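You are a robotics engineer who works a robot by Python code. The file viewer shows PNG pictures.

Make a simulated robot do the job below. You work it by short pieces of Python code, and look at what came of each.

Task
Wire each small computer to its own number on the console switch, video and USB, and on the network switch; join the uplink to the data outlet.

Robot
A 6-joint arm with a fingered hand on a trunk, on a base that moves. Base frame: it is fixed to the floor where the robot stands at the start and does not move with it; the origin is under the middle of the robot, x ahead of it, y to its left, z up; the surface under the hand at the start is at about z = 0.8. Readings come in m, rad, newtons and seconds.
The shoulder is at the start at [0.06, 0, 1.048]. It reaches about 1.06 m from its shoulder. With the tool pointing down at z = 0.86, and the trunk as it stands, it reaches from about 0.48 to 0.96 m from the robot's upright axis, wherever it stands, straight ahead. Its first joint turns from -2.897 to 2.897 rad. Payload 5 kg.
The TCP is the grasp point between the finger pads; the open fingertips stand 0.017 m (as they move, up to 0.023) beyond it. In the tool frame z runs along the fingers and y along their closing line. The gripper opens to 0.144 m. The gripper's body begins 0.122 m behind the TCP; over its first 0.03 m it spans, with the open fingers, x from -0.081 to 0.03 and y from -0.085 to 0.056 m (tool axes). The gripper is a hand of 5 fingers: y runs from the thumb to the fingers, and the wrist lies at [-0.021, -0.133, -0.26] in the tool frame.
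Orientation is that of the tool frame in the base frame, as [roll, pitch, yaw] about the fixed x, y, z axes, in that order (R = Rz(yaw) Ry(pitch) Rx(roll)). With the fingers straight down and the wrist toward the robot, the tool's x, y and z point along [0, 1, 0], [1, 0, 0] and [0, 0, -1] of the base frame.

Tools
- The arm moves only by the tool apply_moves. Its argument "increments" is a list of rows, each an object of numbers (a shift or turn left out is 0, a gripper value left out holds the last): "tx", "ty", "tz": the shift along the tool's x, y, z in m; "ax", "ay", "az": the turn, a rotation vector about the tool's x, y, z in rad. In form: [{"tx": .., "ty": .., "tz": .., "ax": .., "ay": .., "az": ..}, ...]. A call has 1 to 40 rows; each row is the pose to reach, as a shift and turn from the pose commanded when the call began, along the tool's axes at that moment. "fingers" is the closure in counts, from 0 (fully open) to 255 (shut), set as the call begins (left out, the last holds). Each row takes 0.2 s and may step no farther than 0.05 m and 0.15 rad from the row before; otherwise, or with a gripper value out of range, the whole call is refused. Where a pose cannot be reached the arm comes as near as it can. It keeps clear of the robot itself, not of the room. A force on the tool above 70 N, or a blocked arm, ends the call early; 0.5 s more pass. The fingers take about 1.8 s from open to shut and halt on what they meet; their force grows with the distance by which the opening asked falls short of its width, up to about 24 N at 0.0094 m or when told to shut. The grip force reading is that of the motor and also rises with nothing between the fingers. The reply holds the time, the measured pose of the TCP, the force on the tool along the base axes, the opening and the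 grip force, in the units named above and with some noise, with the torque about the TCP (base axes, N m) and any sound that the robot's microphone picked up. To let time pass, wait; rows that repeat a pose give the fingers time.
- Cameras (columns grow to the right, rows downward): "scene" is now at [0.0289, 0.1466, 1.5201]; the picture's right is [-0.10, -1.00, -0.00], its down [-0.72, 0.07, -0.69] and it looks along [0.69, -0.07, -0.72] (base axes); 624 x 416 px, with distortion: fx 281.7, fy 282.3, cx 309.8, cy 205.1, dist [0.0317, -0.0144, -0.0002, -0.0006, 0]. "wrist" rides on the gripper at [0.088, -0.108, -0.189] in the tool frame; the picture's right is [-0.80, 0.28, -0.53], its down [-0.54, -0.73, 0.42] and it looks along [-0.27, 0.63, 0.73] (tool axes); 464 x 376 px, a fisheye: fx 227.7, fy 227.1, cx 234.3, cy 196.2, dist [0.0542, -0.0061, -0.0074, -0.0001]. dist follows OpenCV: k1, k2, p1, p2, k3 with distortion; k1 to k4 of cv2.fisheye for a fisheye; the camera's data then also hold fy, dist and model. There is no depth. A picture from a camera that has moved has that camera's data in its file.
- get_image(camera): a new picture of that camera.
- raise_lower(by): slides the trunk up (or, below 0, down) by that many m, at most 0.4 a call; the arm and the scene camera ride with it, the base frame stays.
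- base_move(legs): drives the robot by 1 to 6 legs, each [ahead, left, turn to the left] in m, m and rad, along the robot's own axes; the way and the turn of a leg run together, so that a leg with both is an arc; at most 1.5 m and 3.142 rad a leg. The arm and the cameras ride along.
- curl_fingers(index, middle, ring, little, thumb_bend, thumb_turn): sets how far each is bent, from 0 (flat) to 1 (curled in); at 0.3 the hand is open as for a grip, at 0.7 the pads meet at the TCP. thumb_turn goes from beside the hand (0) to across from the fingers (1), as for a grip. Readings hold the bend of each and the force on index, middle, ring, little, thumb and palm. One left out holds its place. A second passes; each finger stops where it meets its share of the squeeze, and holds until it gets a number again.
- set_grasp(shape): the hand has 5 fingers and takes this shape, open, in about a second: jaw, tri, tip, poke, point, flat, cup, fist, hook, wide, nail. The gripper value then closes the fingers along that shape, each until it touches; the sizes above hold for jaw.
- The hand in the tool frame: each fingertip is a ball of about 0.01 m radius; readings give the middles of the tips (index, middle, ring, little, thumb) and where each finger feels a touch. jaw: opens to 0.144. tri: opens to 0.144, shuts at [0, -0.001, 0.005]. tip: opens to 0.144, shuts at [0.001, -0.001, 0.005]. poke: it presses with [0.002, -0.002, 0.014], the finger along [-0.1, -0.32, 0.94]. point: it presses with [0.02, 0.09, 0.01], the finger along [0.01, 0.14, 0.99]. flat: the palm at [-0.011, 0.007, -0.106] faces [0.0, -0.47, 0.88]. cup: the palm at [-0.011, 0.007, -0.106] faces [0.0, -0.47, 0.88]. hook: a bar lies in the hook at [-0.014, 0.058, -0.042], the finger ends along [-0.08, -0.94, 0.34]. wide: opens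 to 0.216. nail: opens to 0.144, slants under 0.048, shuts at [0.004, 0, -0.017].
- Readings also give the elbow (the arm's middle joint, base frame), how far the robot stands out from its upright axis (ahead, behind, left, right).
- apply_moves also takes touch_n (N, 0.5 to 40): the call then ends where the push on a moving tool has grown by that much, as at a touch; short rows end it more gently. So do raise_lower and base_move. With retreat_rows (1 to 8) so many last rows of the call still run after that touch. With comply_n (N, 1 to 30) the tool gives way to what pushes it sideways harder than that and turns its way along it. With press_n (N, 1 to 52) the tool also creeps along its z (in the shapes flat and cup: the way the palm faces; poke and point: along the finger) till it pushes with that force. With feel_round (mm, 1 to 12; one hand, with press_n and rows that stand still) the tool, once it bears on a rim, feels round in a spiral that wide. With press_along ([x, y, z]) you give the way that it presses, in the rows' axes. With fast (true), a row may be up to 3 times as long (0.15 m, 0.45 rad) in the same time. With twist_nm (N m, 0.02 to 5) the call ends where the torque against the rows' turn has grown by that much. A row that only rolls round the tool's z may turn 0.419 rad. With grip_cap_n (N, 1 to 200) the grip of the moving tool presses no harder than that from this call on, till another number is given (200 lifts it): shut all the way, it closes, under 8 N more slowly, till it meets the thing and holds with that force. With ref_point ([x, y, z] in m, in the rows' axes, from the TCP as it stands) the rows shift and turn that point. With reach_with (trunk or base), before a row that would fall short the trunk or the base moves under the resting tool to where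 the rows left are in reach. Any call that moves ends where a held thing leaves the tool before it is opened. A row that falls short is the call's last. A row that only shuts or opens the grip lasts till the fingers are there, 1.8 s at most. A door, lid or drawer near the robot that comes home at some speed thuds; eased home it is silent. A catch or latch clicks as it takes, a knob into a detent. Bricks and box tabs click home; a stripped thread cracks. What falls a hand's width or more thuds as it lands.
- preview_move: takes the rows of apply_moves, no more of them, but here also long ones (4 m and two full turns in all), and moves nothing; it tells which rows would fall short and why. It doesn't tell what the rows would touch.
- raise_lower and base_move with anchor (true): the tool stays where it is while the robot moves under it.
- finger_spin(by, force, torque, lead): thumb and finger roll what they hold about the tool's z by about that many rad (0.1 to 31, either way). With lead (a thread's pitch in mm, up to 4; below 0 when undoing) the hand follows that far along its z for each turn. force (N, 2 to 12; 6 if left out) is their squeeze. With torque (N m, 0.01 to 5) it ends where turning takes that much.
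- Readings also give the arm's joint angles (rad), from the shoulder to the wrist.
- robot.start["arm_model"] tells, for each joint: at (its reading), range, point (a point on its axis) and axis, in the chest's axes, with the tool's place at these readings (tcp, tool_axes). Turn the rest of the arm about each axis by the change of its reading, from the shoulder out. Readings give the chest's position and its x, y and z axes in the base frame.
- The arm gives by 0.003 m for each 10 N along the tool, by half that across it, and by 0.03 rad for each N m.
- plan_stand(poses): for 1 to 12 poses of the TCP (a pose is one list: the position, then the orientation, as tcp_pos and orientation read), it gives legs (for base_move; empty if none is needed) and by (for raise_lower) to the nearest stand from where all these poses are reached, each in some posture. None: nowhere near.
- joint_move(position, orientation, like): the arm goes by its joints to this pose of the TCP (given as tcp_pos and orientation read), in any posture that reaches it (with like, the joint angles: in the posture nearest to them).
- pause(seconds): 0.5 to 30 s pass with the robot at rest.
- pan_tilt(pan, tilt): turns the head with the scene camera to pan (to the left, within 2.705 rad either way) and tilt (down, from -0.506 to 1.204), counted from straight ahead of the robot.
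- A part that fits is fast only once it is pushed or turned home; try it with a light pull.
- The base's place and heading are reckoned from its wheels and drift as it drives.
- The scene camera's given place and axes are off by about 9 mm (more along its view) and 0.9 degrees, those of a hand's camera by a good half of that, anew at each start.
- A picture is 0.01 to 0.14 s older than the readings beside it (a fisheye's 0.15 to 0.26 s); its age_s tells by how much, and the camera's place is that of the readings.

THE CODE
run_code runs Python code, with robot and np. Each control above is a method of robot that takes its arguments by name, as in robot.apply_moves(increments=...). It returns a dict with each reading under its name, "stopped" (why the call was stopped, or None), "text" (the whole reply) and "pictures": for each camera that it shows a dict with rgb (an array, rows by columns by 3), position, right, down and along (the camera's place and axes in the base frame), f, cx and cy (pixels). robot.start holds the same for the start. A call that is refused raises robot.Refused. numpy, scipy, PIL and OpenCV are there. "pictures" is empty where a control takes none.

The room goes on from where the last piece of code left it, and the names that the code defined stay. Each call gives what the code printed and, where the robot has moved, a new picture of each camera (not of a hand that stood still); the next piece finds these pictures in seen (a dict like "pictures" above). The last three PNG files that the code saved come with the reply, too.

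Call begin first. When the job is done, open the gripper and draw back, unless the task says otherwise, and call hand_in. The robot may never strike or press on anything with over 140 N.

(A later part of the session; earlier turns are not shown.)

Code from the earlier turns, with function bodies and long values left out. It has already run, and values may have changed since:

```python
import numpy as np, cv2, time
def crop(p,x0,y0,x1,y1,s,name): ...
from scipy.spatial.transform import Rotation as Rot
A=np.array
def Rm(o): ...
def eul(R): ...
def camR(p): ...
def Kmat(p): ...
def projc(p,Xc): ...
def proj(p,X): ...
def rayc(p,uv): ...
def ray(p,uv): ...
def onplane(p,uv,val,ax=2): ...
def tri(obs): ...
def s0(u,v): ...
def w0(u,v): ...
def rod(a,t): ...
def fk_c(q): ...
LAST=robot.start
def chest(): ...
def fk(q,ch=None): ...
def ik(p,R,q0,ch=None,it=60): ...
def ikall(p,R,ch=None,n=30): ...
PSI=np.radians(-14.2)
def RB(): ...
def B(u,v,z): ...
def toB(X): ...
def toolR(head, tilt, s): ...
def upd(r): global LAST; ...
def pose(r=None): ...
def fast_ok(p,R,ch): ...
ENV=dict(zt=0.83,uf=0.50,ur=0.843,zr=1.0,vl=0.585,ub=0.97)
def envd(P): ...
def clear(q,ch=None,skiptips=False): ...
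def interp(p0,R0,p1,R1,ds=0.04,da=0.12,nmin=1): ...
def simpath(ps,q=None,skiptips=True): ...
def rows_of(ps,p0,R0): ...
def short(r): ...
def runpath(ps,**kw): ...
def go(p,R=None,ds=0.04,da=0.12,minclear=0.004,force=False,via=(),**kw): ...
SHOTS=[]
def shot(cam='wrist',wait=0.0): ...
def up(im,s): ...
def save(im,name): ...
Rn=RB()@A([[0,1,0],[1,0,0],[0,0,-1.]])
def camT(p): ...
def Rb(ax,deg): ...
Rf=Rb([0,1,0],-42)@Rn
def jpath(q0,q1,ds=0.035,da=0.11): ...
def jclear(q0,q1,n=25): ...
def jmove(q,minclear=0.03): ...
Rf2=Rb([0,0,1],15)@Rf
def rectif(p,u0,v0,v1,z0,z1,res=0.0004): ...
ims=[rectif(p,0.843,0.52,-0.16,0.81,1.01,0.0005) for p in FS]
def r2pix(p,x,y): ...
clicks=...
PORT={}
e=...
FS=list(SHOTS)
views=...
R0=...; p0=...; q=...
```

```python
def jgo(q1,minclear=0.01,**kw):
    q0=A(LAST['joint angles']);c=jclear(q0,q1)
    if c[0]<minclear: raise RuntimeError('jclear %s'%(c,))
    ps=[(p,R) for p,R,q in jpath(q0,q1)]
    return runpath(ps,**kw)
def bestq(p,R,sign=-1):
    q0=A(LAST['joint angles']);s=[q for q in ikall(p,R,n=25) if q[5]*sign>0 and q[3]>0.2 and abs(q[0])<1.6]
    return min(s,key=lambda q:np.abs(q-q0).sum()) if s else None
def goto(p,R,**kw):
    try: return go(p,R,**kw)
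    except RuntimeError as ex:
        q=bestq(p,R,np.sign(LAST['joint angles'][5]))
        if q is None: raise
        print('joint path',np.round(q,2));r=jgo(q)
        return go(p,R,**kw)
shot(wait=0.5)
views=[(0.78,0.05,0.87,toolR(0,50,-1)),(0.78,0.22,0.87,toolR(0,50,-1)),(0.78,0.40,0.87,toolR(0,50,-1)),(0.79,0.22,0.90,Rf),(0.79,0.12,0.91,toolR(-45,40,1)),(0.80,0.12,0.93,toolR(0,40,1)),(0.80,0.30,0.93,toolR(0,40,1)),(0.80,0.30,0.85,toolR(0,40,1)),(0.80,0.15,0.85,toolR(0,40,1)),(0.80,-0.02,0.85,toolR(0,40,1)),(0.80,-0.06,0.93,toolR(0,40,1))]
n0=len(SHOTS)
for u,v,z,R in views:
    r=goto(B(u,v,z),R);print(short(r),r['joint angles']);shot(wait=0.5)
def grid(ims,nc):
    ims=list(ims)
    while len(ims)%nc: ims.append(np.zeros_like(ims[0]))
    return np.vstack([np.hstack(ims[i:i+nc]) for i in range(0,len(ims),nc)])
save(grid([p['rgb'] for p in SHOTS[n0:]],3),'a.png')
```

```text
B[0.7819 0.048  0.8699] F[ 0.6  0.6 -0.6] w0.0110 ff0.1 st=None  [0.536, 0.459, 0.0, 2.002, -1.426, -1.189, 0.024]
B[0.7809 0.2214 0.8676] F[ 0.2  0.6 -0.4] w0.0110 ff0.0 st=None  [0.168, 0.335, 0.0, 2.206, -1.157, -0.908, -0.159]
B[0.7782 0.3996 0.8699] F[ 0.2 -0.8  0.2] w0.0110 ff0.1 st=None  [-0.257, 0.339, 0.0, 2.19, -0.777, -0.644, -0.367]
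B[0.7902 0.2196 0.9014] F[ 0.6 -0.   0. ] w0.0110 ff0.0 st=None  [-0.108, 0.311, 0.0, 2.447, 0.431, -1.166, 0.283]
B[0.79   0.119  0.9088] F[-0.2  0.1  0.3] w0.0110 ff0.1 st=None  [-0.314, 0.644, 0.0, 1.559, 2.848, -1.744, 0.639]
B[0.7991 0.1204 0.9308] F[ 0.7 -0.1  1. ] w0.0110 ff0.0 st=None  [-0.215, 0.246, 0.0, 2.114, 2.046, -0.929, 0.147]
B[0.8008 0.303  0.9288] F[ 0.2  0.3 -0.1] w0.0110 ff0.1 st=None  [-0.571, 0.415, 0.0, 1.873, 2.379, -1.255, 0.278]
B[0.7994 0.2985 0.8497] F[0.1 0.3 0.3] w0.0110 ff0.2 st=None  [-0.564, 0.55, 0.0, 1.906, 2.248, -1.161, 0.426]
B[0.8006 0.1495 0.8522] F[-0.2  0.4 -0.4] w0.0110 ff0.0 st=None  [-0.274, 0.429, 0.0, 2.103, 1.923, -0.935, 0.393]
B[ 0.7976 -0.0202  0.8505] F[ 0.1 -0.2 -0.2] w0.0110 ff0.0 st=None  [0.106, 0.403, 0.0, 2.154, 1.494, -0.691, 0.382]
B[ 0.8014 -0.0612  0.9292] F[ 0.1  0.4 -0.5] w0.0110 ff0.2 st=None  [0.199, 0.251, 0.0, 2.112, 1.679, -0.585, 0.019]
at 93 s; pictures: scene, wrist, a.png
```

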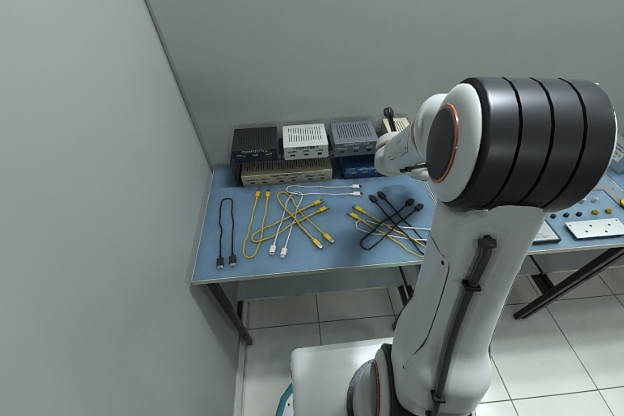

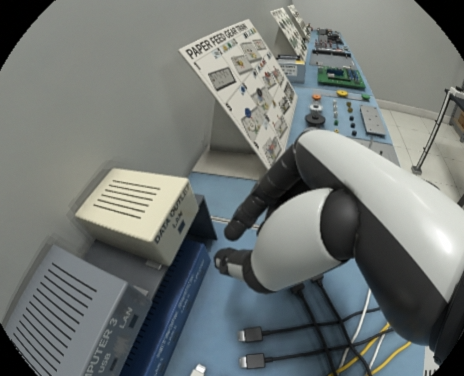

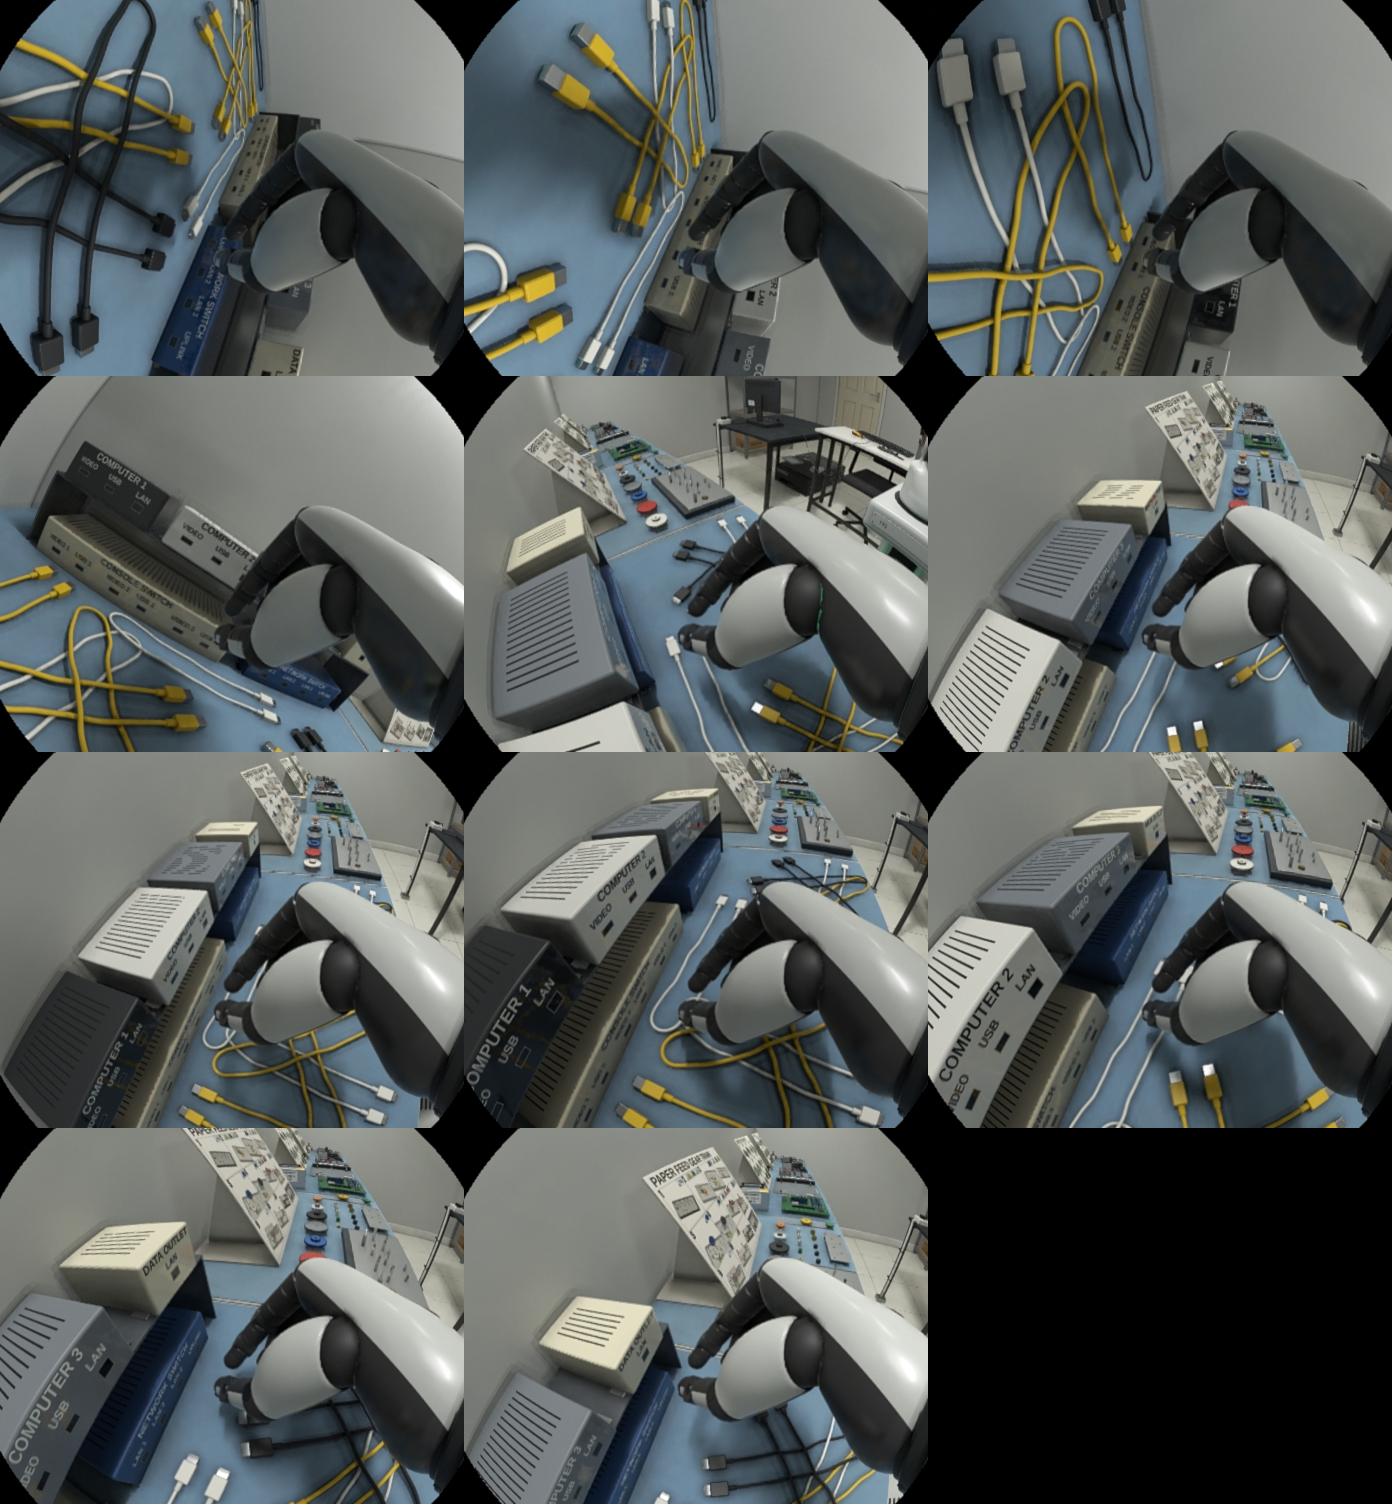

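```python
HM=np.zeros((376,464),np.uint8)
cv2.fillPoly(HM,[A([(300,124),(335,126),(400,160),(464,198),(464,376),(420,345),(358,272),(280,312),(235,332),(190,338),(185,312),(208,275),(208,245),(220,222),(238,185),(260,160)],np.int32)],255)
yy,xx=np.mgrid[:376,:464];HM[np.hypot(xx-234,yy-196)>245]=255
PORT['OUT']=B(0.858,-0.063,0.9325)
PN=list(PORT)
def patch(p,X,hw=0.014,hh=0.011,res=0.00025):
    u0,v0,z0=toB(X);vs=v0-np.arange(-hw,hw+res/2,res);zs=z0-np.arange(-hh,hh+res/2,res);V,Z=np.meshgrid(vs,zs)
    uv=proj(p,np.c_[np.full(V.size,u0),V.ravel(),Z.ravel()]@RB().T).astype(np.float32).reshape(*V.shape,2)
    m=cv2.remap(HM,uv[...,0],uv[...,1],cv2.INTER_NEAREST,borderValue=255)
    return cv2.remap(p['rgb'],uv[...,0],uv[...,1],cv2.INTER_CUBIC),m.mean()/255
sift=cv2.SIFT_create(contrastThreshold=0.02)
KP=[]
for p in SHOTS:
    g=up(cv2.cvtColor(p['rgb'],cv2.COLOR_RGB2GRAY),2)
    k,d=sift.detectAndCompute(g,255-cv2.resize(cv2.dilate(HM,np.ones((7,7))),None,fx=2,fy=2,interpolation=cv2.INTER_NEAREST))
    uv=(A([x.pt for x in k])-0.25+0.5)/2-0.5
    d=np.sqrt(d/d.sum(1,keepdims=True));KP.append((uv,d,ray(p,uv)))
M=[]
for i in range(len(SHOTS)):
  for j in range(i+1,len(SHOTS)):
    b=SHOTS[j]['position']-SHOTS[i]['position'];b/=np.linalg.norm(b)
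    n=np.cross(b,KP[i][2]);n/=np.linalg.norm(n,axis=1)[:,None]
    E=np.abs(n@KP[j][2].T);S=KP[i][1]@KP[j][1].T;D=np.sqrt(np.maximum(2-2*S,0))
    o=np.argsort(D,1)[:,:2];a=np.arange(len(D))
    ok=(D[a,o[:,0]]<0.75*D[a,o[:,1]])&(E[a,o[:,0]]<0.03)&(D.argmin(0)[o[:,0]]==a)
    M+=[((i,int(k)),(j,int(o[k,0]))) for k in a[ok]]
par={}
def fnd(x):
    while par.setdefault(x,x)!=x: x=par[x]
    return x
for a,b in M: par[fnd(a)]=fnd(b)
tr={}
for x in list(par): tr.setdefault(fnd(x),[]).append(x)
TR=[]
for t in tr.values():
    if len(t)<3 or len({i for i,k in t})<len(t): continue
    ob=[(SHOTS[i],KP[i][0][k]) for i,k in t];X,e=tri(ob)
    if max(e)<5 and all((X-p['position'])@ray(p,uv)[0]>0.05 for p,uv in ob): TR.append((X,[(i,KP[i][0][k]) for i,k in t]))
print(len(M),len(TR),np.bincount([i for X,o in TR for i,uv in o]))
rowsim=[]
for n in PN:
    l=[]
    for p in SHOTS:
        im,m=patch(p,PORT[n],res=0.0004);l.append(im if m<0.05 else im*0)
    rowsim.append(np.hstack(l))
save(np.clip(np.vstack(rowsim)*1.5,0,255).astype(np.uint8),'a.png')
```

```text
7156 824 [ 91 141  95  44 139 176 168 102 172  19  18  55 174 204 333 262 220 303 273 224]
at 93 s; pictures: a.png
```

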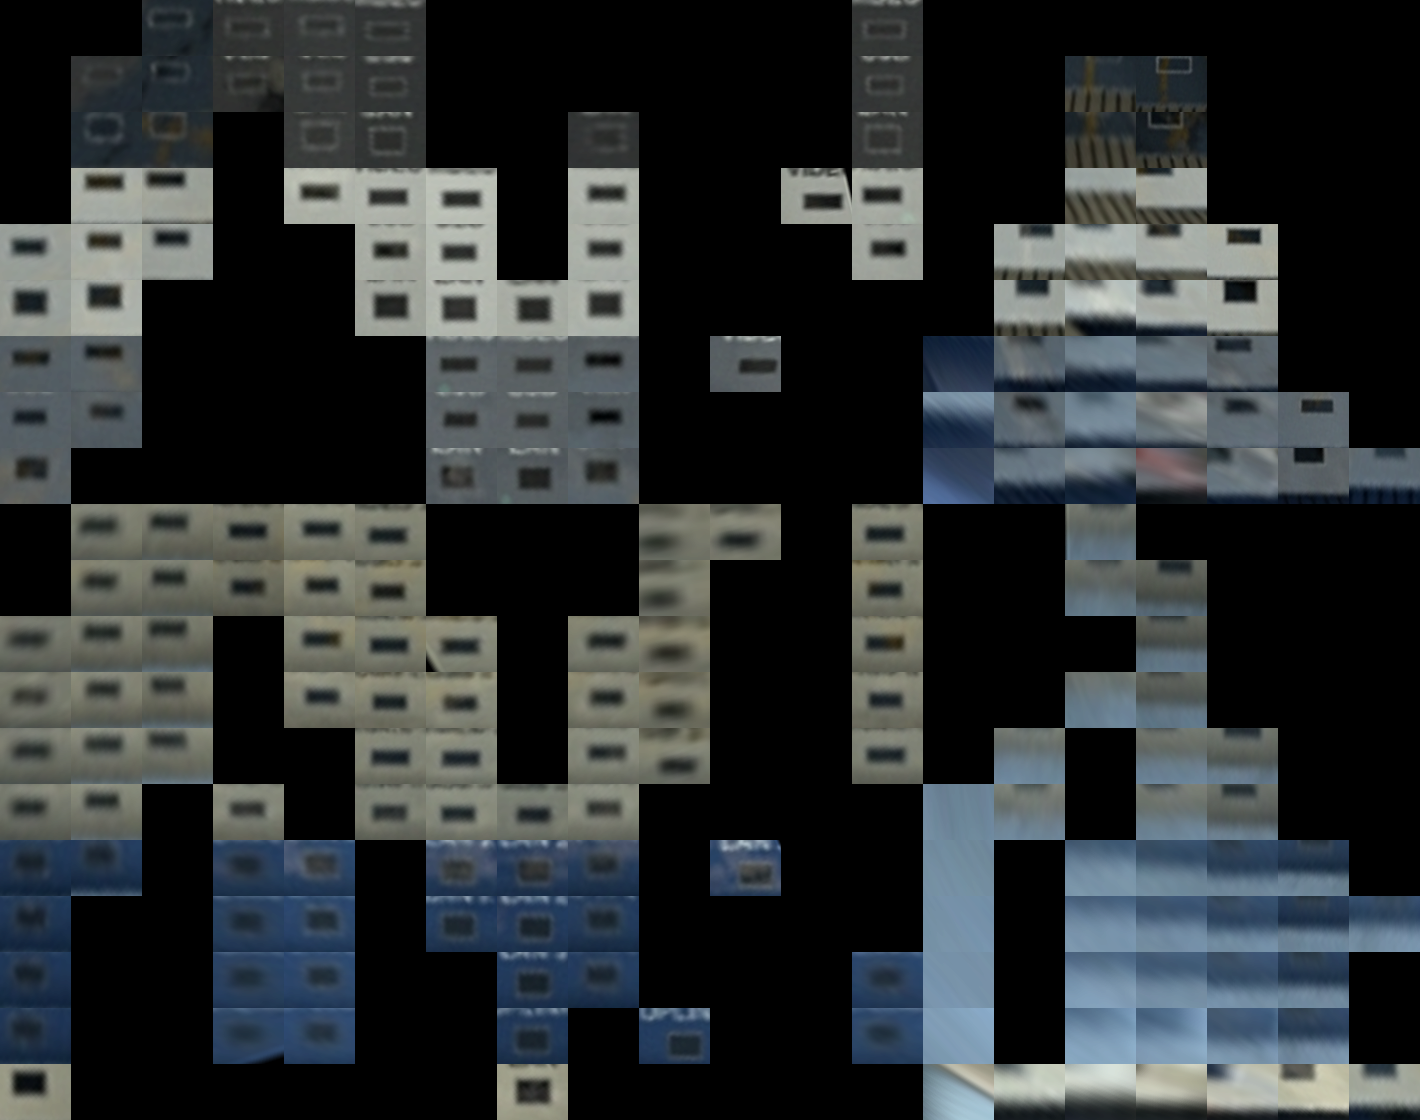

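```python
from scipy.sparse import lil_matrix
CT0=np.mean([camT(p)[0] for p in SHOTS],0);CR0=Rot.from_matrix([camT(p)[1] for p in SHOTS]).mean().as_matrix()
def tool_from_cam(p):
    U,_,Vt=np.linalg.svd(camR(p));R=U@Vt@CR0.T;return p['position']-R@CT0,R
def run_ba(shots,TR,src,sp=0.001,sr=0.002,he0=np.zeros(6),nfev=30,intr=False):
    nv=len(shots);base=[src(p) for p in shots]
    oi=A([i for X,o in TR for i,uv in o]);oj=A([j for j,(X,o) in enumerate(TR) for _ in o]);ouv=A([uv for X,o in TR for i,uv in o])
    bp=A([b[0] for b in base]);bR=A([b[1] for b in base])
    def cams(x):
        d=x[9:9+6*nv].reshape(nv,6);R=Rot.from_rotvec(d[:,3:]).as_matrix()@bR;P=bp+d[:,:3]
        return P+R@(CT0+x[:3]),R@CR0@Rot.from_rotvec(x[3:6]).as_matrix()
    def f(x):
        P,R=cams(x);X=x[9+6*nv:].reshape(-1,3)
        Xc=np.einsum('ni,nij->nj',X[oj]-P[oi],R[oi])
        pp=dict(shots[0]);pp['f']*=1+x[6];pp['fy']*=1+x[6];pp['cx']+=x[7];pp['cy']+=x[8]
        e=(projc(pp,Xc)-ouv)/0.35;n2=(e**2).sum(1,keepdims=True)+1e-12
        e=e*np.sqrt(4*np.log1p(n2/4)/n2)
        d=x[9:9+6*nv].reshape(nv,6)
        return np.r_[e.ravel(),(d/A([sp]*3+[sr]*3)).ravel(),x[6:9]/(A([0.01,2,2]) if intr else A([1e-5,1e-3,1e-3]))]
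    x=np.r_[he0,0,0,0,np.zeros(6*nv),np.ravel([X for X,o in TR])]
    no=len(oi);Sp=lil_matrix((2*no+6*nv+3,len(x)),dtype=int)
    for k in range(no):
        Sp[2*k:2*k+2,:9]=1;Sp[2*k:2*k+2,9+6*oi[k]:15+6*oi[k]]=1;Sp[2*k:2*k+2,9+6*nv+3*oj[k]:12+6*nv+3*oj[k]]=1
    for k in range(6*nv):Sp[2*no+k,9+k]=1
    for k in range(3):Sp[2*no+6*nv+k,6+k]=1
    from scipy.optimize._numdiff import approx_derivative,group_columns
    from scipy.sparse.linalg import spsolve
    from scipy.sparse import diags
    Sp=Sp.tocsr();gr=group_columns(Sp);lam=1e-4;r=f(x)
    for it in range(nfev):
        J=approx_derivative(f,x,method='2-point',abs_step=1e-7,sparsity=(Sp,gr));H=(J.T@J).tocsc();g=J.T@r
        for t in range(8):
            dx=spsolve(H+diags(lam*H.diagonal()+1e-6),-g);r2=f(x+dx)
            if r2@r2<r@r: lam/=5;break
            lam*=8
        imp=r@r-r2@r2
        if imp>0: x=x+dx;r=r2
        if imp<0.05:break
    d=x[9:9+6*nv].reshape(nv,6)
    print('it',it,'cost',round(r@r),'n',2*no,'med px',np.median(np.abs(r[:2*no]))*0.35,'he',x[:9],'dev',d.std(0))
    return x,cams(x),d
t0=time.time()
xa,ca,da_=run_ba(SHOTS,TR,tool_from_cam)
xb,cb,db_=run_ba(SHOTS,TR,lambda p:(p['tcp'],p['R']))
xc,cc,dc_=run_ba(SHOTS,TR,tool_from_cam,intr=True)
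print(time.time()-t0)
```

```text
it 29 cost 4107 n 6426 med px 0.11990567778455723 he [-0.0036  0.0035  0.0015 -0.0079 -0.0024  0.0059  0.     -0.      0.    ] dev [0.0006 0.0006 0.0006 0.001  0.001  0.0014]
it 29 cost 4374 n 6426 med px 0.11911539745626676 he [-0.0034  0.003   0.0015 -0.0078 -0.0023  0.0058  0.     -0.      0.    ] dev [0.0005 0.0006 0.0005 0.0011 0.0009 0.0014]
it 27 cost 4084 n 6426 med px 0.11957788154524066 he [-0.0033  0.0029  0.0013 -0.0081 -0.0056  0.0057  0.0028 -0.8306  0.1635] dev [0.0006 0.0006 0.0006 0.001  0.001  0.0014]
40.97209882736206
at 93 s; pictures: none, as the robot has not moved
```

```python
def tool_mean(p):
    a,Ra=tool_from_cam(p);return (a+p['tcp'])/2,Rot.from_matrix([Ra,p['R']]).mean().as_matrix()
TR2=[(X,o) for X,(_,o) in zip(xa[9+6*len(SHOTS):].reshape(-1,3),TR)]
xm,cm,dm=run_ba(SHOTS,TR2,tool_mean,sp=0.0007,sr=0.0015,he0=xa[:6],nfev=40)
for p,d in zip(SHOTS,dm):
    a,Ra=tool_from_cam(p)
    print(np.round(d*1000,1),np.round((a-p['tcp'])*500,1),np.round(Rot.from_matrix(Ra@p['R'].T).as_rotvec()*500,1))
CT=CT0+xm[:3];CR=CR0@Rot.from_rotvec(xm[3:6]).as_matrix()
def setcam(p,P,R):
    q=dict(p);q['position']=P;q['right'],q['down'],q['along']=R.T;return q
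CS=[setcam(p,P,R) for p,P,R in zip(SHOTS,*cm)]
for n,c in clicks.items():
    X,e=tri([(CS[3+i],r2pix(SHOTS[3+i],x,y)) for i,x,y in c]);PORT[n]=X;print(n,toB(X),np.round(e,1))
```

```text
it 7 cost 4116 n 6426 med px 0.11941881981892966 he [-0.0035  0.0032  0.0016 -0.0078 -0.0024  0.0056  0.     -0.      0.    ] dev [0.0004 0.0005 0.0004 0.0009 0.0007 0.0011]
[-0.5 -0.4 -0.1 -1.2 -0.   0.5] [ 0.3  0.8 -0.6] [-0.5  0.1  0.3]
[-0.  -0.3 -0.6 -0.8  0.4  0.9] [-0.2 -0.5  0.3] [0.7 0.5 0.6]
[ 0.2 -1.  -0.8 -1.   0.4  0.2] [0.  0.1 0.4] [-0.1  0.1  0.2]
[ 0.2 -0.1  0.2  0.5 -0.1  0.6] [ 0.5 -0.1 -0.3] [-0.2 -0.4 -0.7]
[ 0.5  0.2 -0.6  0.1  0.7  1.9] [ 0.4 -1.2  0.4] [-0.1 -0.5 -0.5]
[ 0.3  0.4 -0.   0.   0.5  1.5] [-0.6  0.1 -0.1] [-0.3 -0.5 -0.7]
[-0.2 -0.3  0.3 -0.6  1.1  1.2] [ 0.6  0.3 -0.1] [ 0.5 -0.   0.7]
[-0.7  0.7  0.1 -1.1  0.   1. ] [-0.2  0.2 -0. ] [ 0.5 -0.8 -0.7]
[-0.5 -0.3  0.1 -0.2  1.6 -0. ] [ 1.  -0.6  0.7] [-0.3  0.4  0.4]
[-0.2 -0.   0.1  0.5 -0.7  1. ] [-0.2 -0.2  0.4] [-0.6 -0.1  1. ]
[ 0.2  0.4 -0.4 -0.9  0.2  0.6] [-0.3 -0.1  0.2] [0.3 0.8 0.7]
[-0.2 -0.   0.2 -0.4 -0.5  1. ] [ 0.7 -0.3 -0. ] [0.4 1.  0.7]
[ 0.4 -0.1 -0.1  0.5 -0.1  1.3] [-0.4 -0.3  0.1] [0.7 0.7 0. ]
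[-0.2  0.8  0.1  1.6  0.6 -1.2] [-0.   0.1  1.3] [-0.2 -0.6  0.1]
[-0.2 -0.   0.6  0.3 -1.  -0.9] [ 0.1  0.3 -0.2] [ 0.1 -0.4  0.1]
[ 0.2 -0.3 -0.   0.8 -0.8 -0.8] [ 0.3 -0.   0.3] [ 0.7 -0.6 -0.7]
[ 0.8  0.4 -0.  -0.1  0.3 -1.7] [ 0.1 -0.1  0.5] [-0.6  0.9  0.7]
[ 0.2 -0.9  0.2  1.7 -0.7 -2. ] [-0.  -0.3 -0.3] [1.2 0.5 0.3]
[-0.   0.2 -0.1  0.2 -0.2 -1.2] [ 1.   0.7 -0.2] [ 0.1  0.1 -0.1]
[-0.2  0.6  0.9  1.5 -0.8 -1. ] [ 0.   0.1 -0. ] [ 0.4  0.6 -0.3]
P1V [0.8729 0.4627 0.9319] [0.3 0.3 0.3]
P1U [0.8708 0.4175 0.9318] [0.3 0.1 0.2]
P1L [0.8722 0.3734 0.9316] [0.1 0.1 0. ]
P2V [0.8696 0.298  0.9318] [0.3 0.3 0.2]
P2U [0.8685 0.2531 0.9318] [0.1 0.1 0. ]
P2L [0.8674 0.2081 0.9318] [0.2 0.1 0.1]
P3V [0.8657 0.1331 0.9317] [0.  0.2 0.2]
P3U [0.8647 0.0879 0.9319] [0. 0.]
P3L [0.8641 0.043  0.9315] [0.3 0.4 0.3]
K1V [0.8725 0.448  0.8199] [0.1 0.1 0.1]
K1U [0.8716 0.4041 0.8199] [0.1 0.2 0.1]
K2V [0.8723 0.3463 0.8186] [0.1 0.  0.1]
K2U [0.869  0.3012 0.82  ] [0.2 0.3 0.1 0.2]
K3V [0.8677 0.2425 0.8197] [0.1 0.2 0.1 0.2]
K3U [0.8673 0.1983 0.8194] [0.2 0.2 0.2 0.3 0.1]
N1 [0.8643 0.0851 0.8196] [0.1 0.3 0.3 0.1]
N2 [0.8635 0.0394 0.8195] [0.2 0.2 0.3 0.3]
N3 [ 0.8632 -0.0071  0.8191] [0.1 0.3 0.3 0.1]
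NU [ 0.8613 -0.0591  0.8194] [0.2 0.1 0.3 0.2]
at 93 s; pictures: none, as the robot has not moved
```

```python
def ptype(n): return 'V' if n[-1]=='V' else ('U' if n[-1]=='U' and n!='NU' else 'L')
PSZ={'V':(0.0148,0.0055),'U':(0.013,0.0055),'L':(0.013,0.0095)}
def porttemplate(n,res=0.00025,blur=0.0008):
    w,h=PSZ[ptype(n)];xs=np.arange(-0.0095,0.0095+res/2,res);ys=np.arange(-h/2-0.0025,h/2+0.0025+res/2,res);ys-=ys.mean();Xg,Yg=np.meshgrid(xs,ys)
    d=np.maximum(np.abs(Xg)-w/2,np.abs(Yg)-h/2)
    T=np.exp(-(d/0.0006)**2) if n[:2]=='P1' else (d>0)*1.0
    return cv2.GaussianBlur(T.astype(np.float32),(0,0),blur/res)
def findport(p,n,X=None):
    X=PORT[n] if X is None else X;res=0.00025
    im,m=patch(p,X,res=res)
    if m>0.02: return None
    g=im.astype(np.float32).mean(2) if n[0]!='N' else im[...,2].astype(np.float32)
    T=porttemplate(n);C=cv2.matchTemplate(g,T,cv2.TM_CCOEFF_NORMED);_,mx,_,(x,y)=cv2.minMaxLoc(C)
    if not(0<x<C.shape[1]-1 and 0<y<C.shape[0]-1): return None
    sub=lambda a,b,c:0.5*(a-c)/(a-2*b+c)
    dx=(x+sub(*C[y,x-1:x+2])-(C.shape[1]-1)/2)*res;dy=(y+sub(*C[y-1:y+2,x])-(C.shape[0]-1)/2)*res
    return proj(p,X+B(0,-dx,-dy))[0],mx,dx,dy
PORT['OUT']=B(0.8615,-0.067,0.9318)
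for n in PN:
    ob=[]
    for p in CS:
        f=findport(p,n)
        if f and f[1]>(0.6 if n[:2]=='P1' else 0.85): ob.append((p,f[0]))
    X,e=tri(ob);ob=[o for o,k in zip(ob,e) if k<0.8];X,e=tri(ob);PORT[n]=X;print(n,len(ob),toB(X),np.round(e,1))
Q=toB(A([PORT[n] for n in PN]));c=np.polyfit(Q[:,1],Q[:,0],1);print(c,np.round((Q[:,0]-np.polyval(c,Q[:,1]))*1000,1))
PSI=PSI-np.arctan(c[0]);print(np.degrees(PSI))
for n in PN: print(n,toB(PORT[n]))
```

```text
P1V 5 [0.8726 0.4627 0.932 ] [0.1 0.  0.1 0.1 0.1]
P1U 5 [0.872  0.4181 0.9319] [0.1 0.1 0.2 0.6 0.1]
P1L 8 [0.8714 0.373  0.9317] [0.1 0.  0.2 0.2 0.2 0.2 0.4 0.2]
P2V 9 [0.8695 0.2981 0.9317] [0.  0.  0.2 0.1 0.  0.1 0.1 0.3 0.1]
P2U 11 [0.8685 0.2529 0.9317] [0.1 0.1 0.1 0.1 0.  0.  0.  0.1 0.3 0.1 0.3]
P2L 10 [0.8674 0.2079 0.9318] [0.1 0.1 0.2 0.1 0.  0.  0.1 0.5 0.1 0.2]
P3V 9 [0.8659 0.1332 0.9317] [0.2 0.1 0.1 0.1 0.  0.2 0.1 0.2 0.4]
P3U 9 [0.8647 0.088  0.9317] [0.1 0.  0.1 0.1 0.1 0.1 0.1 0.2 0.2]
P3L 10 [0.8639 0.043  0.9316] [0.2 0.3 0.2 0.1 0.2 0.2 0.2 0.4 0.2 0.2]
K1V 10 [0.8726 0.4481 0.8196] [0.1 0.2 0.2 0.1 0.1 0.3 0.6 0.1 0.5 0.4]
K1U 9 [0.8716 0.4039 0.8197] [0.1 0.  0.1 0.1 0.  0.4 0.1 0.5 0.4]
K2V 10 [0.8704 0.3452 0.8196] [0.1 0.  0.1 0.1 0.  0.1 0.4 0.1 0.4 0.3]
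K2U 11 [0.8694 0.3012 0.8195] [0.1 0.1 0.1 0.1 0.  0.1 0.2 0.5 0.  0.2 0.1]
K3V 11 [0.8681 0.2424 0.8195] [0.1 0.1 0.  0.1 0.1 0.1 0.4 0.1 0.2 0.2 0.1]
K3U 10 [0.8671 0.1981 0.8196] [0.1 0.  0.2 0.1 0.1 0.1 0.1 0.2 0.1 0.2]
N1 4 [0.8642 0.085  0.8196] [0.1 0.2 0.1 0.1]
N2 6 [0.8633 0.0391 0.8195] [0.1 0.1 0.2 0.1 0.1 0. ]
N3 6 [ 0.8626 -0.0069  0.8192] [0.1 0.1 0.  0.2 0.1 0.1]
NU 6 [ 0.8614 -0.0591  0.8191] [0.1 0.2 0.1 0.2 0.  0.1]
OUT 7 [ 0.8612 -0.0672  0.9316] [0.2 0.2 0.  0.2 0.1 0.1 0.1]
[0.0222 0.8627] [-0.4  0.   0.4  0.2  0.1  0.1  0.2  0.   0.2 -0.1 -0.1  0.  -0.   0.  -0.  -0.4 -0.3  0.   0.  -0. ]
-15.470611011619397
P1V [0.8621 0.482  0.932 ]
P1U [0.8625 0.4373 0.9319]
P1L [0.8629 0.3922 0.9317]
P2V [0.8627 0.3173 0.9317]
P2U [0.8626 0.2721 0.9317]
P2L [0.8626 0.2271 0.9318]
P3V [0.8627 0.1524 0.9317]
P3U [0.8625 0.1071 0.9317]
P3L [0.8627 0.0621 0.9316]
K1V [0.8624 0.4674 0.8196]
K1U [0.8624 0.4231 0.8197]
K2V [0.8625 0.3644 0.8196]
K2U [0.8625 0.3204 0.8195]
K3V [0.8625 0.2616 0.8195]
K3U [0.8625 0.2172 0.8196]
N1 [0.8621 0.1042 0.8196]
N2 [0.8622 0.0582 0.8195]
N3 [0.8625 0.0122 0.8192]
NU [ 0.8625 -0.04    0.8191]
OUT [ 0.8625 -0.0481  0.9316]
at 93 s; pictures: none, as the robot has not moved
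```

```python
for n in PN:
    b=toB(PORT[n]);PORT[n]=B(0.8625,b[1],b[2])
def cal(p):
    a,R=tool_mean(p);q=setcam(p,a+R@CT,R@CR);q['tp'],q['tR']=a,R;return q
def wshot(wait=0.5): return cal(shot('wrist',wait))
def topview(p,z,u0=0.50,u1=0.88,v0=0.66,v1=-0.16,res=0.0006,mask=True):
    vs=np.arange(v0,v1,-res);us=np.arange(u1,u0,-res);V,U=np.meshgrid(vs,us)
    uv=proj(p,np.c_[U.ravel(),V.ravel(),np.full(V.size,z)]@RB().T).astype(np.float32).reshape(*V.shape,2)
    im=cv2.remap(p['rgb'],uv[...,0],uv[...,1],cv2.INTER_CUBIC)
    return im
def ticks(im,u1,v0,res,step=0.05):
    im=im.copy();H,W=im.shape[:2]
    for v in np.arange(np.floor(v0/step)*step,v0-W*res,-step):
        x=int(round((v0-v)/res));cv2.putText(im,'%.2f'%v,(x-16,12),0,0.4,(255,0,0),1)
        for u in np.arange(np.floor(u1/step)*step,u1-H*res,-step):
            y=int(round((u1-u)/res));cv2.drawMarker(im,(x,y),(255,0,0),cv2.MARKER_CROSS,5,1)
    for u in np.arange(np.floor(u1/step)*step,u1-H*res,-step):
        cv2.putText(im,'%.2f'%u,(0,int(round((u1-u)/res))+4),0,0.4,(255,0,0),1)
    return im
save(np.vstack([ticks(topview(CS[i],0.806),0.88,0.66,0.0006) for i in (2,0)]),'a.png')
save(np.hstack([up(CS[i]['rgb'][:260,:232],2) for i in (2,3,4)]),'b.png')
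```

```text
at 93 s; pictures: a.png, b.png
```

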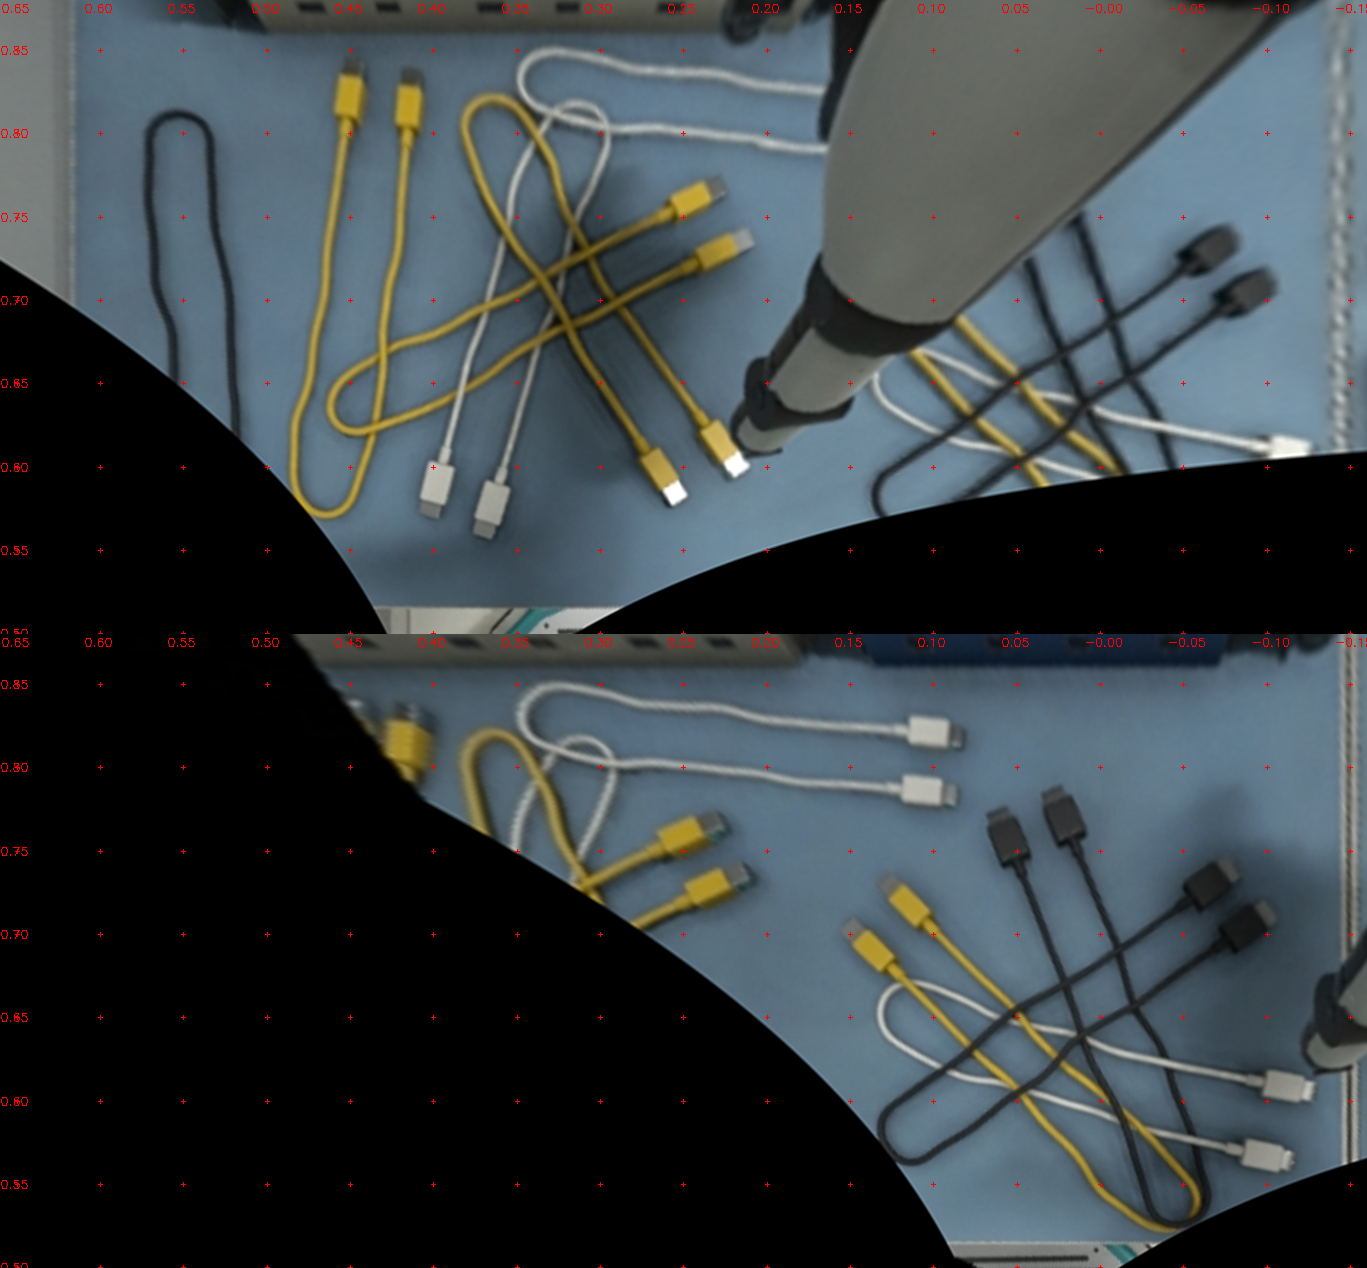

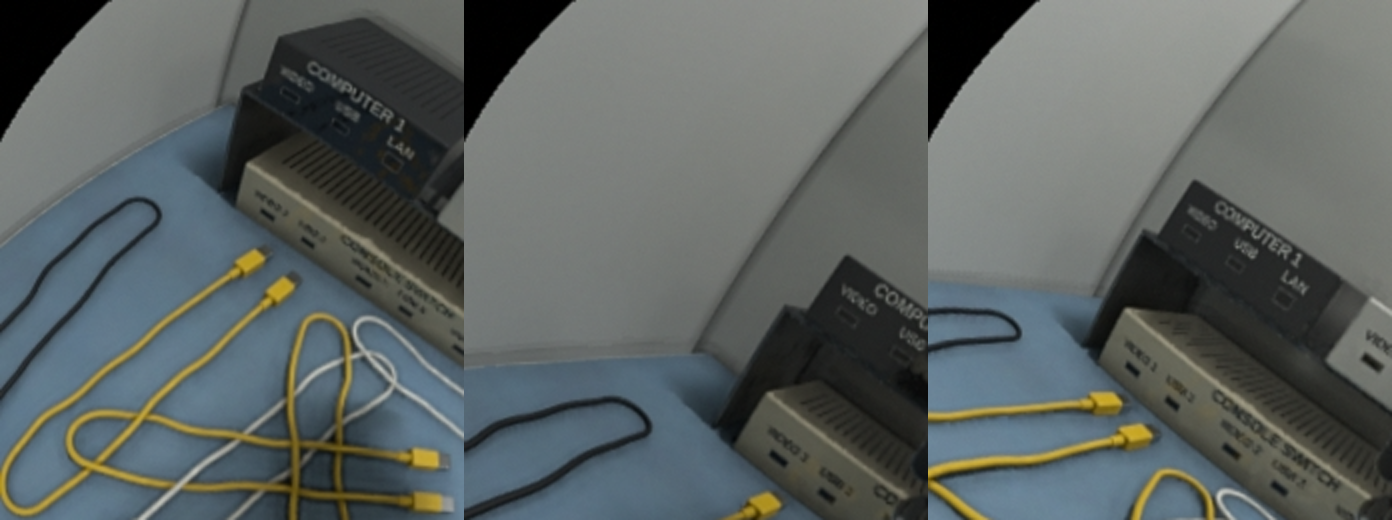

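```python
def tri2d(obs):
    M=np.zeros((2,2));b=np.zeros(2)
    for p,uv in obs:
        r=ray(p,uv)[0][:2];r/=np.linalg.norm(r);P=np.eye(2)-np.outer(r,r);M+=P;b+=P@p['position'][:2]
    return toB(np.r_[np.linalg.solve(M,b),0])
print('corner',tri2d([(CS[2],(116,20)),(CS[3],(173,75)),(CS[4],(136,59))]))
print('table corner',toB(tri([(CS[2],(115,52)),(CS[3],(120,176))])[0]))
def plugview(p,c,h,z,L=0.035,W=0.02,res=0.000125):
    # c bench (u,v), h heading deg; plug points to the right
    d=A([np.cos(np.radians(h)),np.sin(np.radians(h))]);l=A([-d[1],d[0]])
    S,T=np.meshgrid(np.arange(-L,L,res),np.arange(W,-W,-res))
    P=A(c)+S[...,None]*d+T[...,None]*l
    uv=proj(p,np.c_[P.reshape(-1,2),np.full(S.size,z)]@RB().T).astype(np.float32).reshape(*S.shape,2)
    return cv2.remap(p['rgb'],uv[...,0],uv[...,1],cv2.INTER_CUBIC)
save(np.hstack([up(CS[9]['rgb'][280:376,10:130],5),up(CS[10]['rgb'][10:106,60:180],5)]),'a.png')
save(np.hstack([up(CS[11]['rgb'][25:125,0:120],5),up(CS[10]['rgb'][255:355,20:140],5)]),'b.png')
save(grid([plugview(CS[2],(0.59,0.398),172,0.809),plugview(CS[11],(0.59,0.398),172,0.809),plugview(CS[2],(0.60,0.265),210,0.813),plugview(CS[10],(0.60,0.265),210,0.813),plugview(CS[0],(0.757,0.056),20,0.811),plugview(CS[9],(0.73,-0.062),-56,0.811)],2),'c.png')
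```

```text
corner [1.0428 0.6823 0.    ]
table corner [0.9961 0.6263 0.7955]
at 93 s; pictures: a.png, b.png, c.png
```

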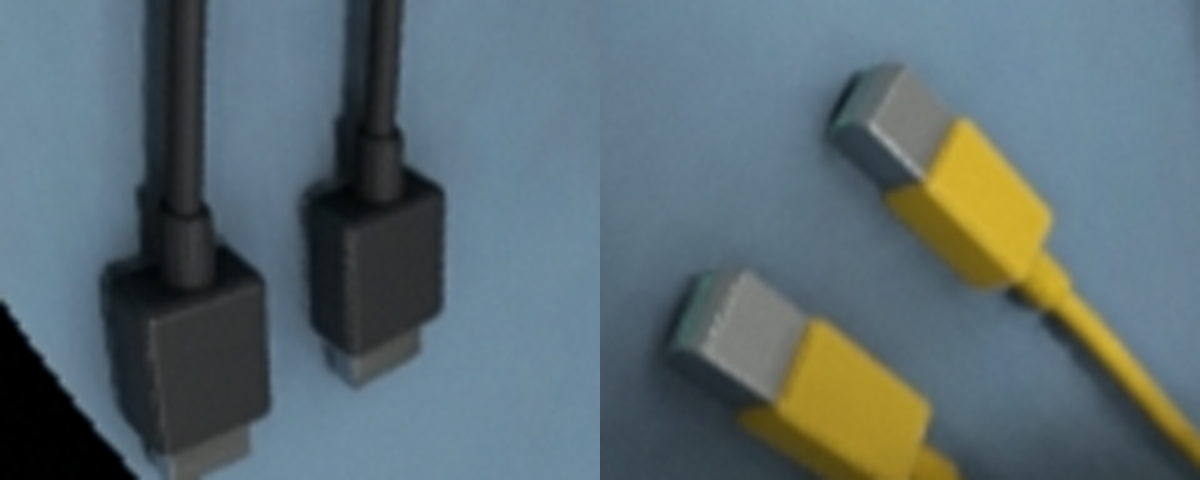

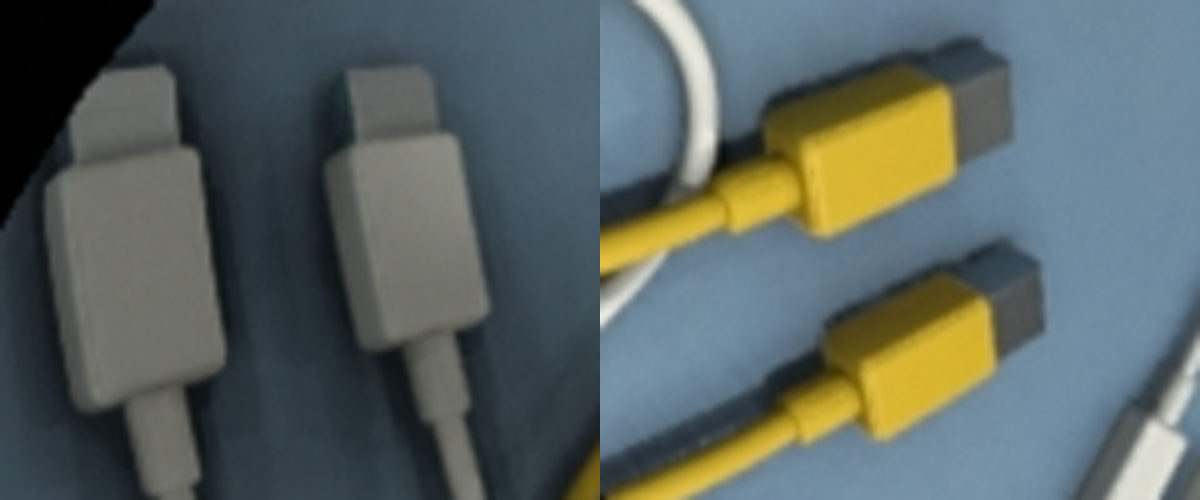

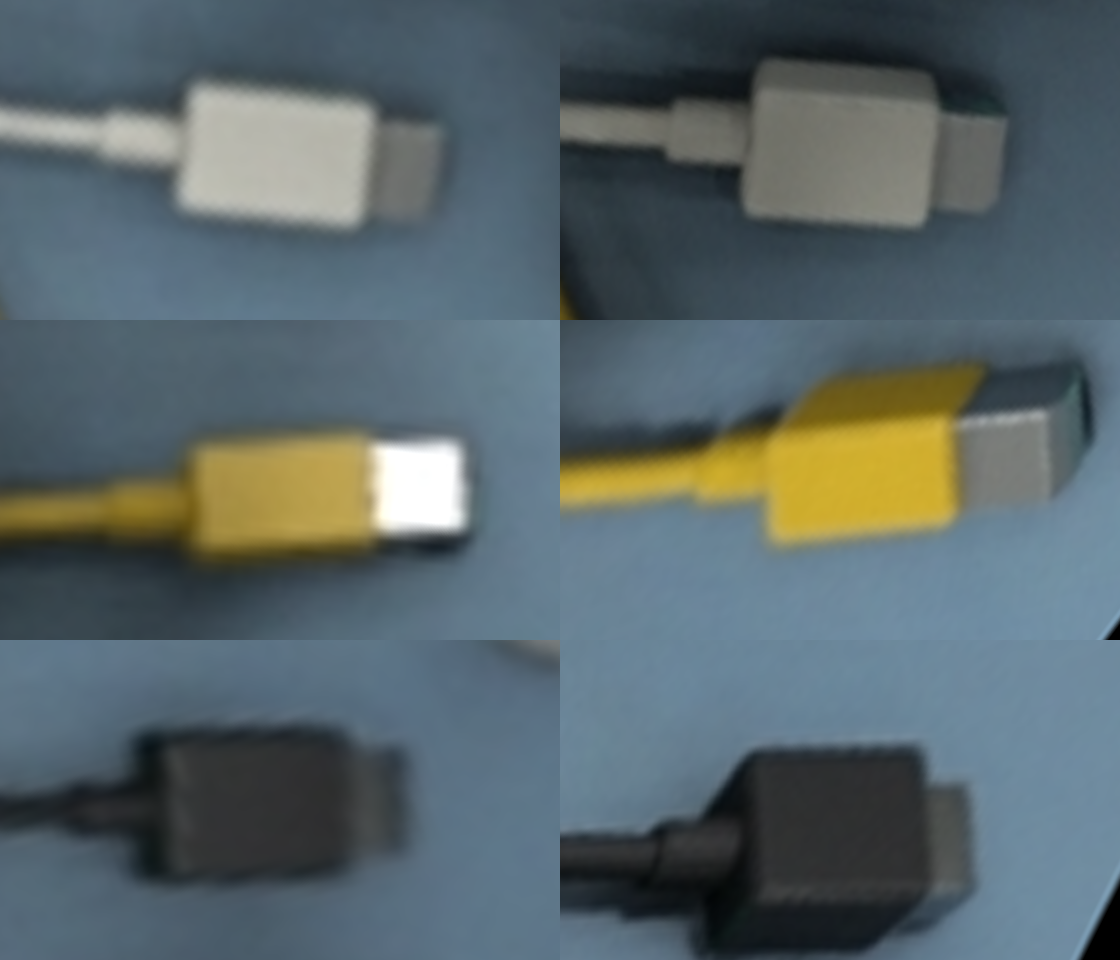

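```python
ENV.update(zt=0.801,uf=0.51,ur=0.8625,zr=0.968,vl=0.665,ub=1.03)
save(np.hstack([up(CS[9]['rgb'][0:300,0:210],3),up(CS[11]['rgb'][0:376,0:210],3)[228:]]),'a.png')
save(up(CS[12]['rgb'][190:376,0:240],5),'b.png')
for i in (5,11,12):
    c=B(1.0428,0.6823,1.0);print(proj(CS[i],c))
print(toB(onplane(cal(SHOTS[2]),(36,109),0.8)))
p=seen['scene'];print(toB(onplane(p,[(237,400),(243,345)],0.0)))
```

```text
[[55.381  23.9276]]
[[322.2963 220.5001]]
[[78.5133 40.1986]]
[[0.758  0.5977 0.8   ]]
[[0.3551 0.6168 0.    ]
 [0.5782 0.6076 0.    ]]
at 93 s; pictures: a.png, b.png
```

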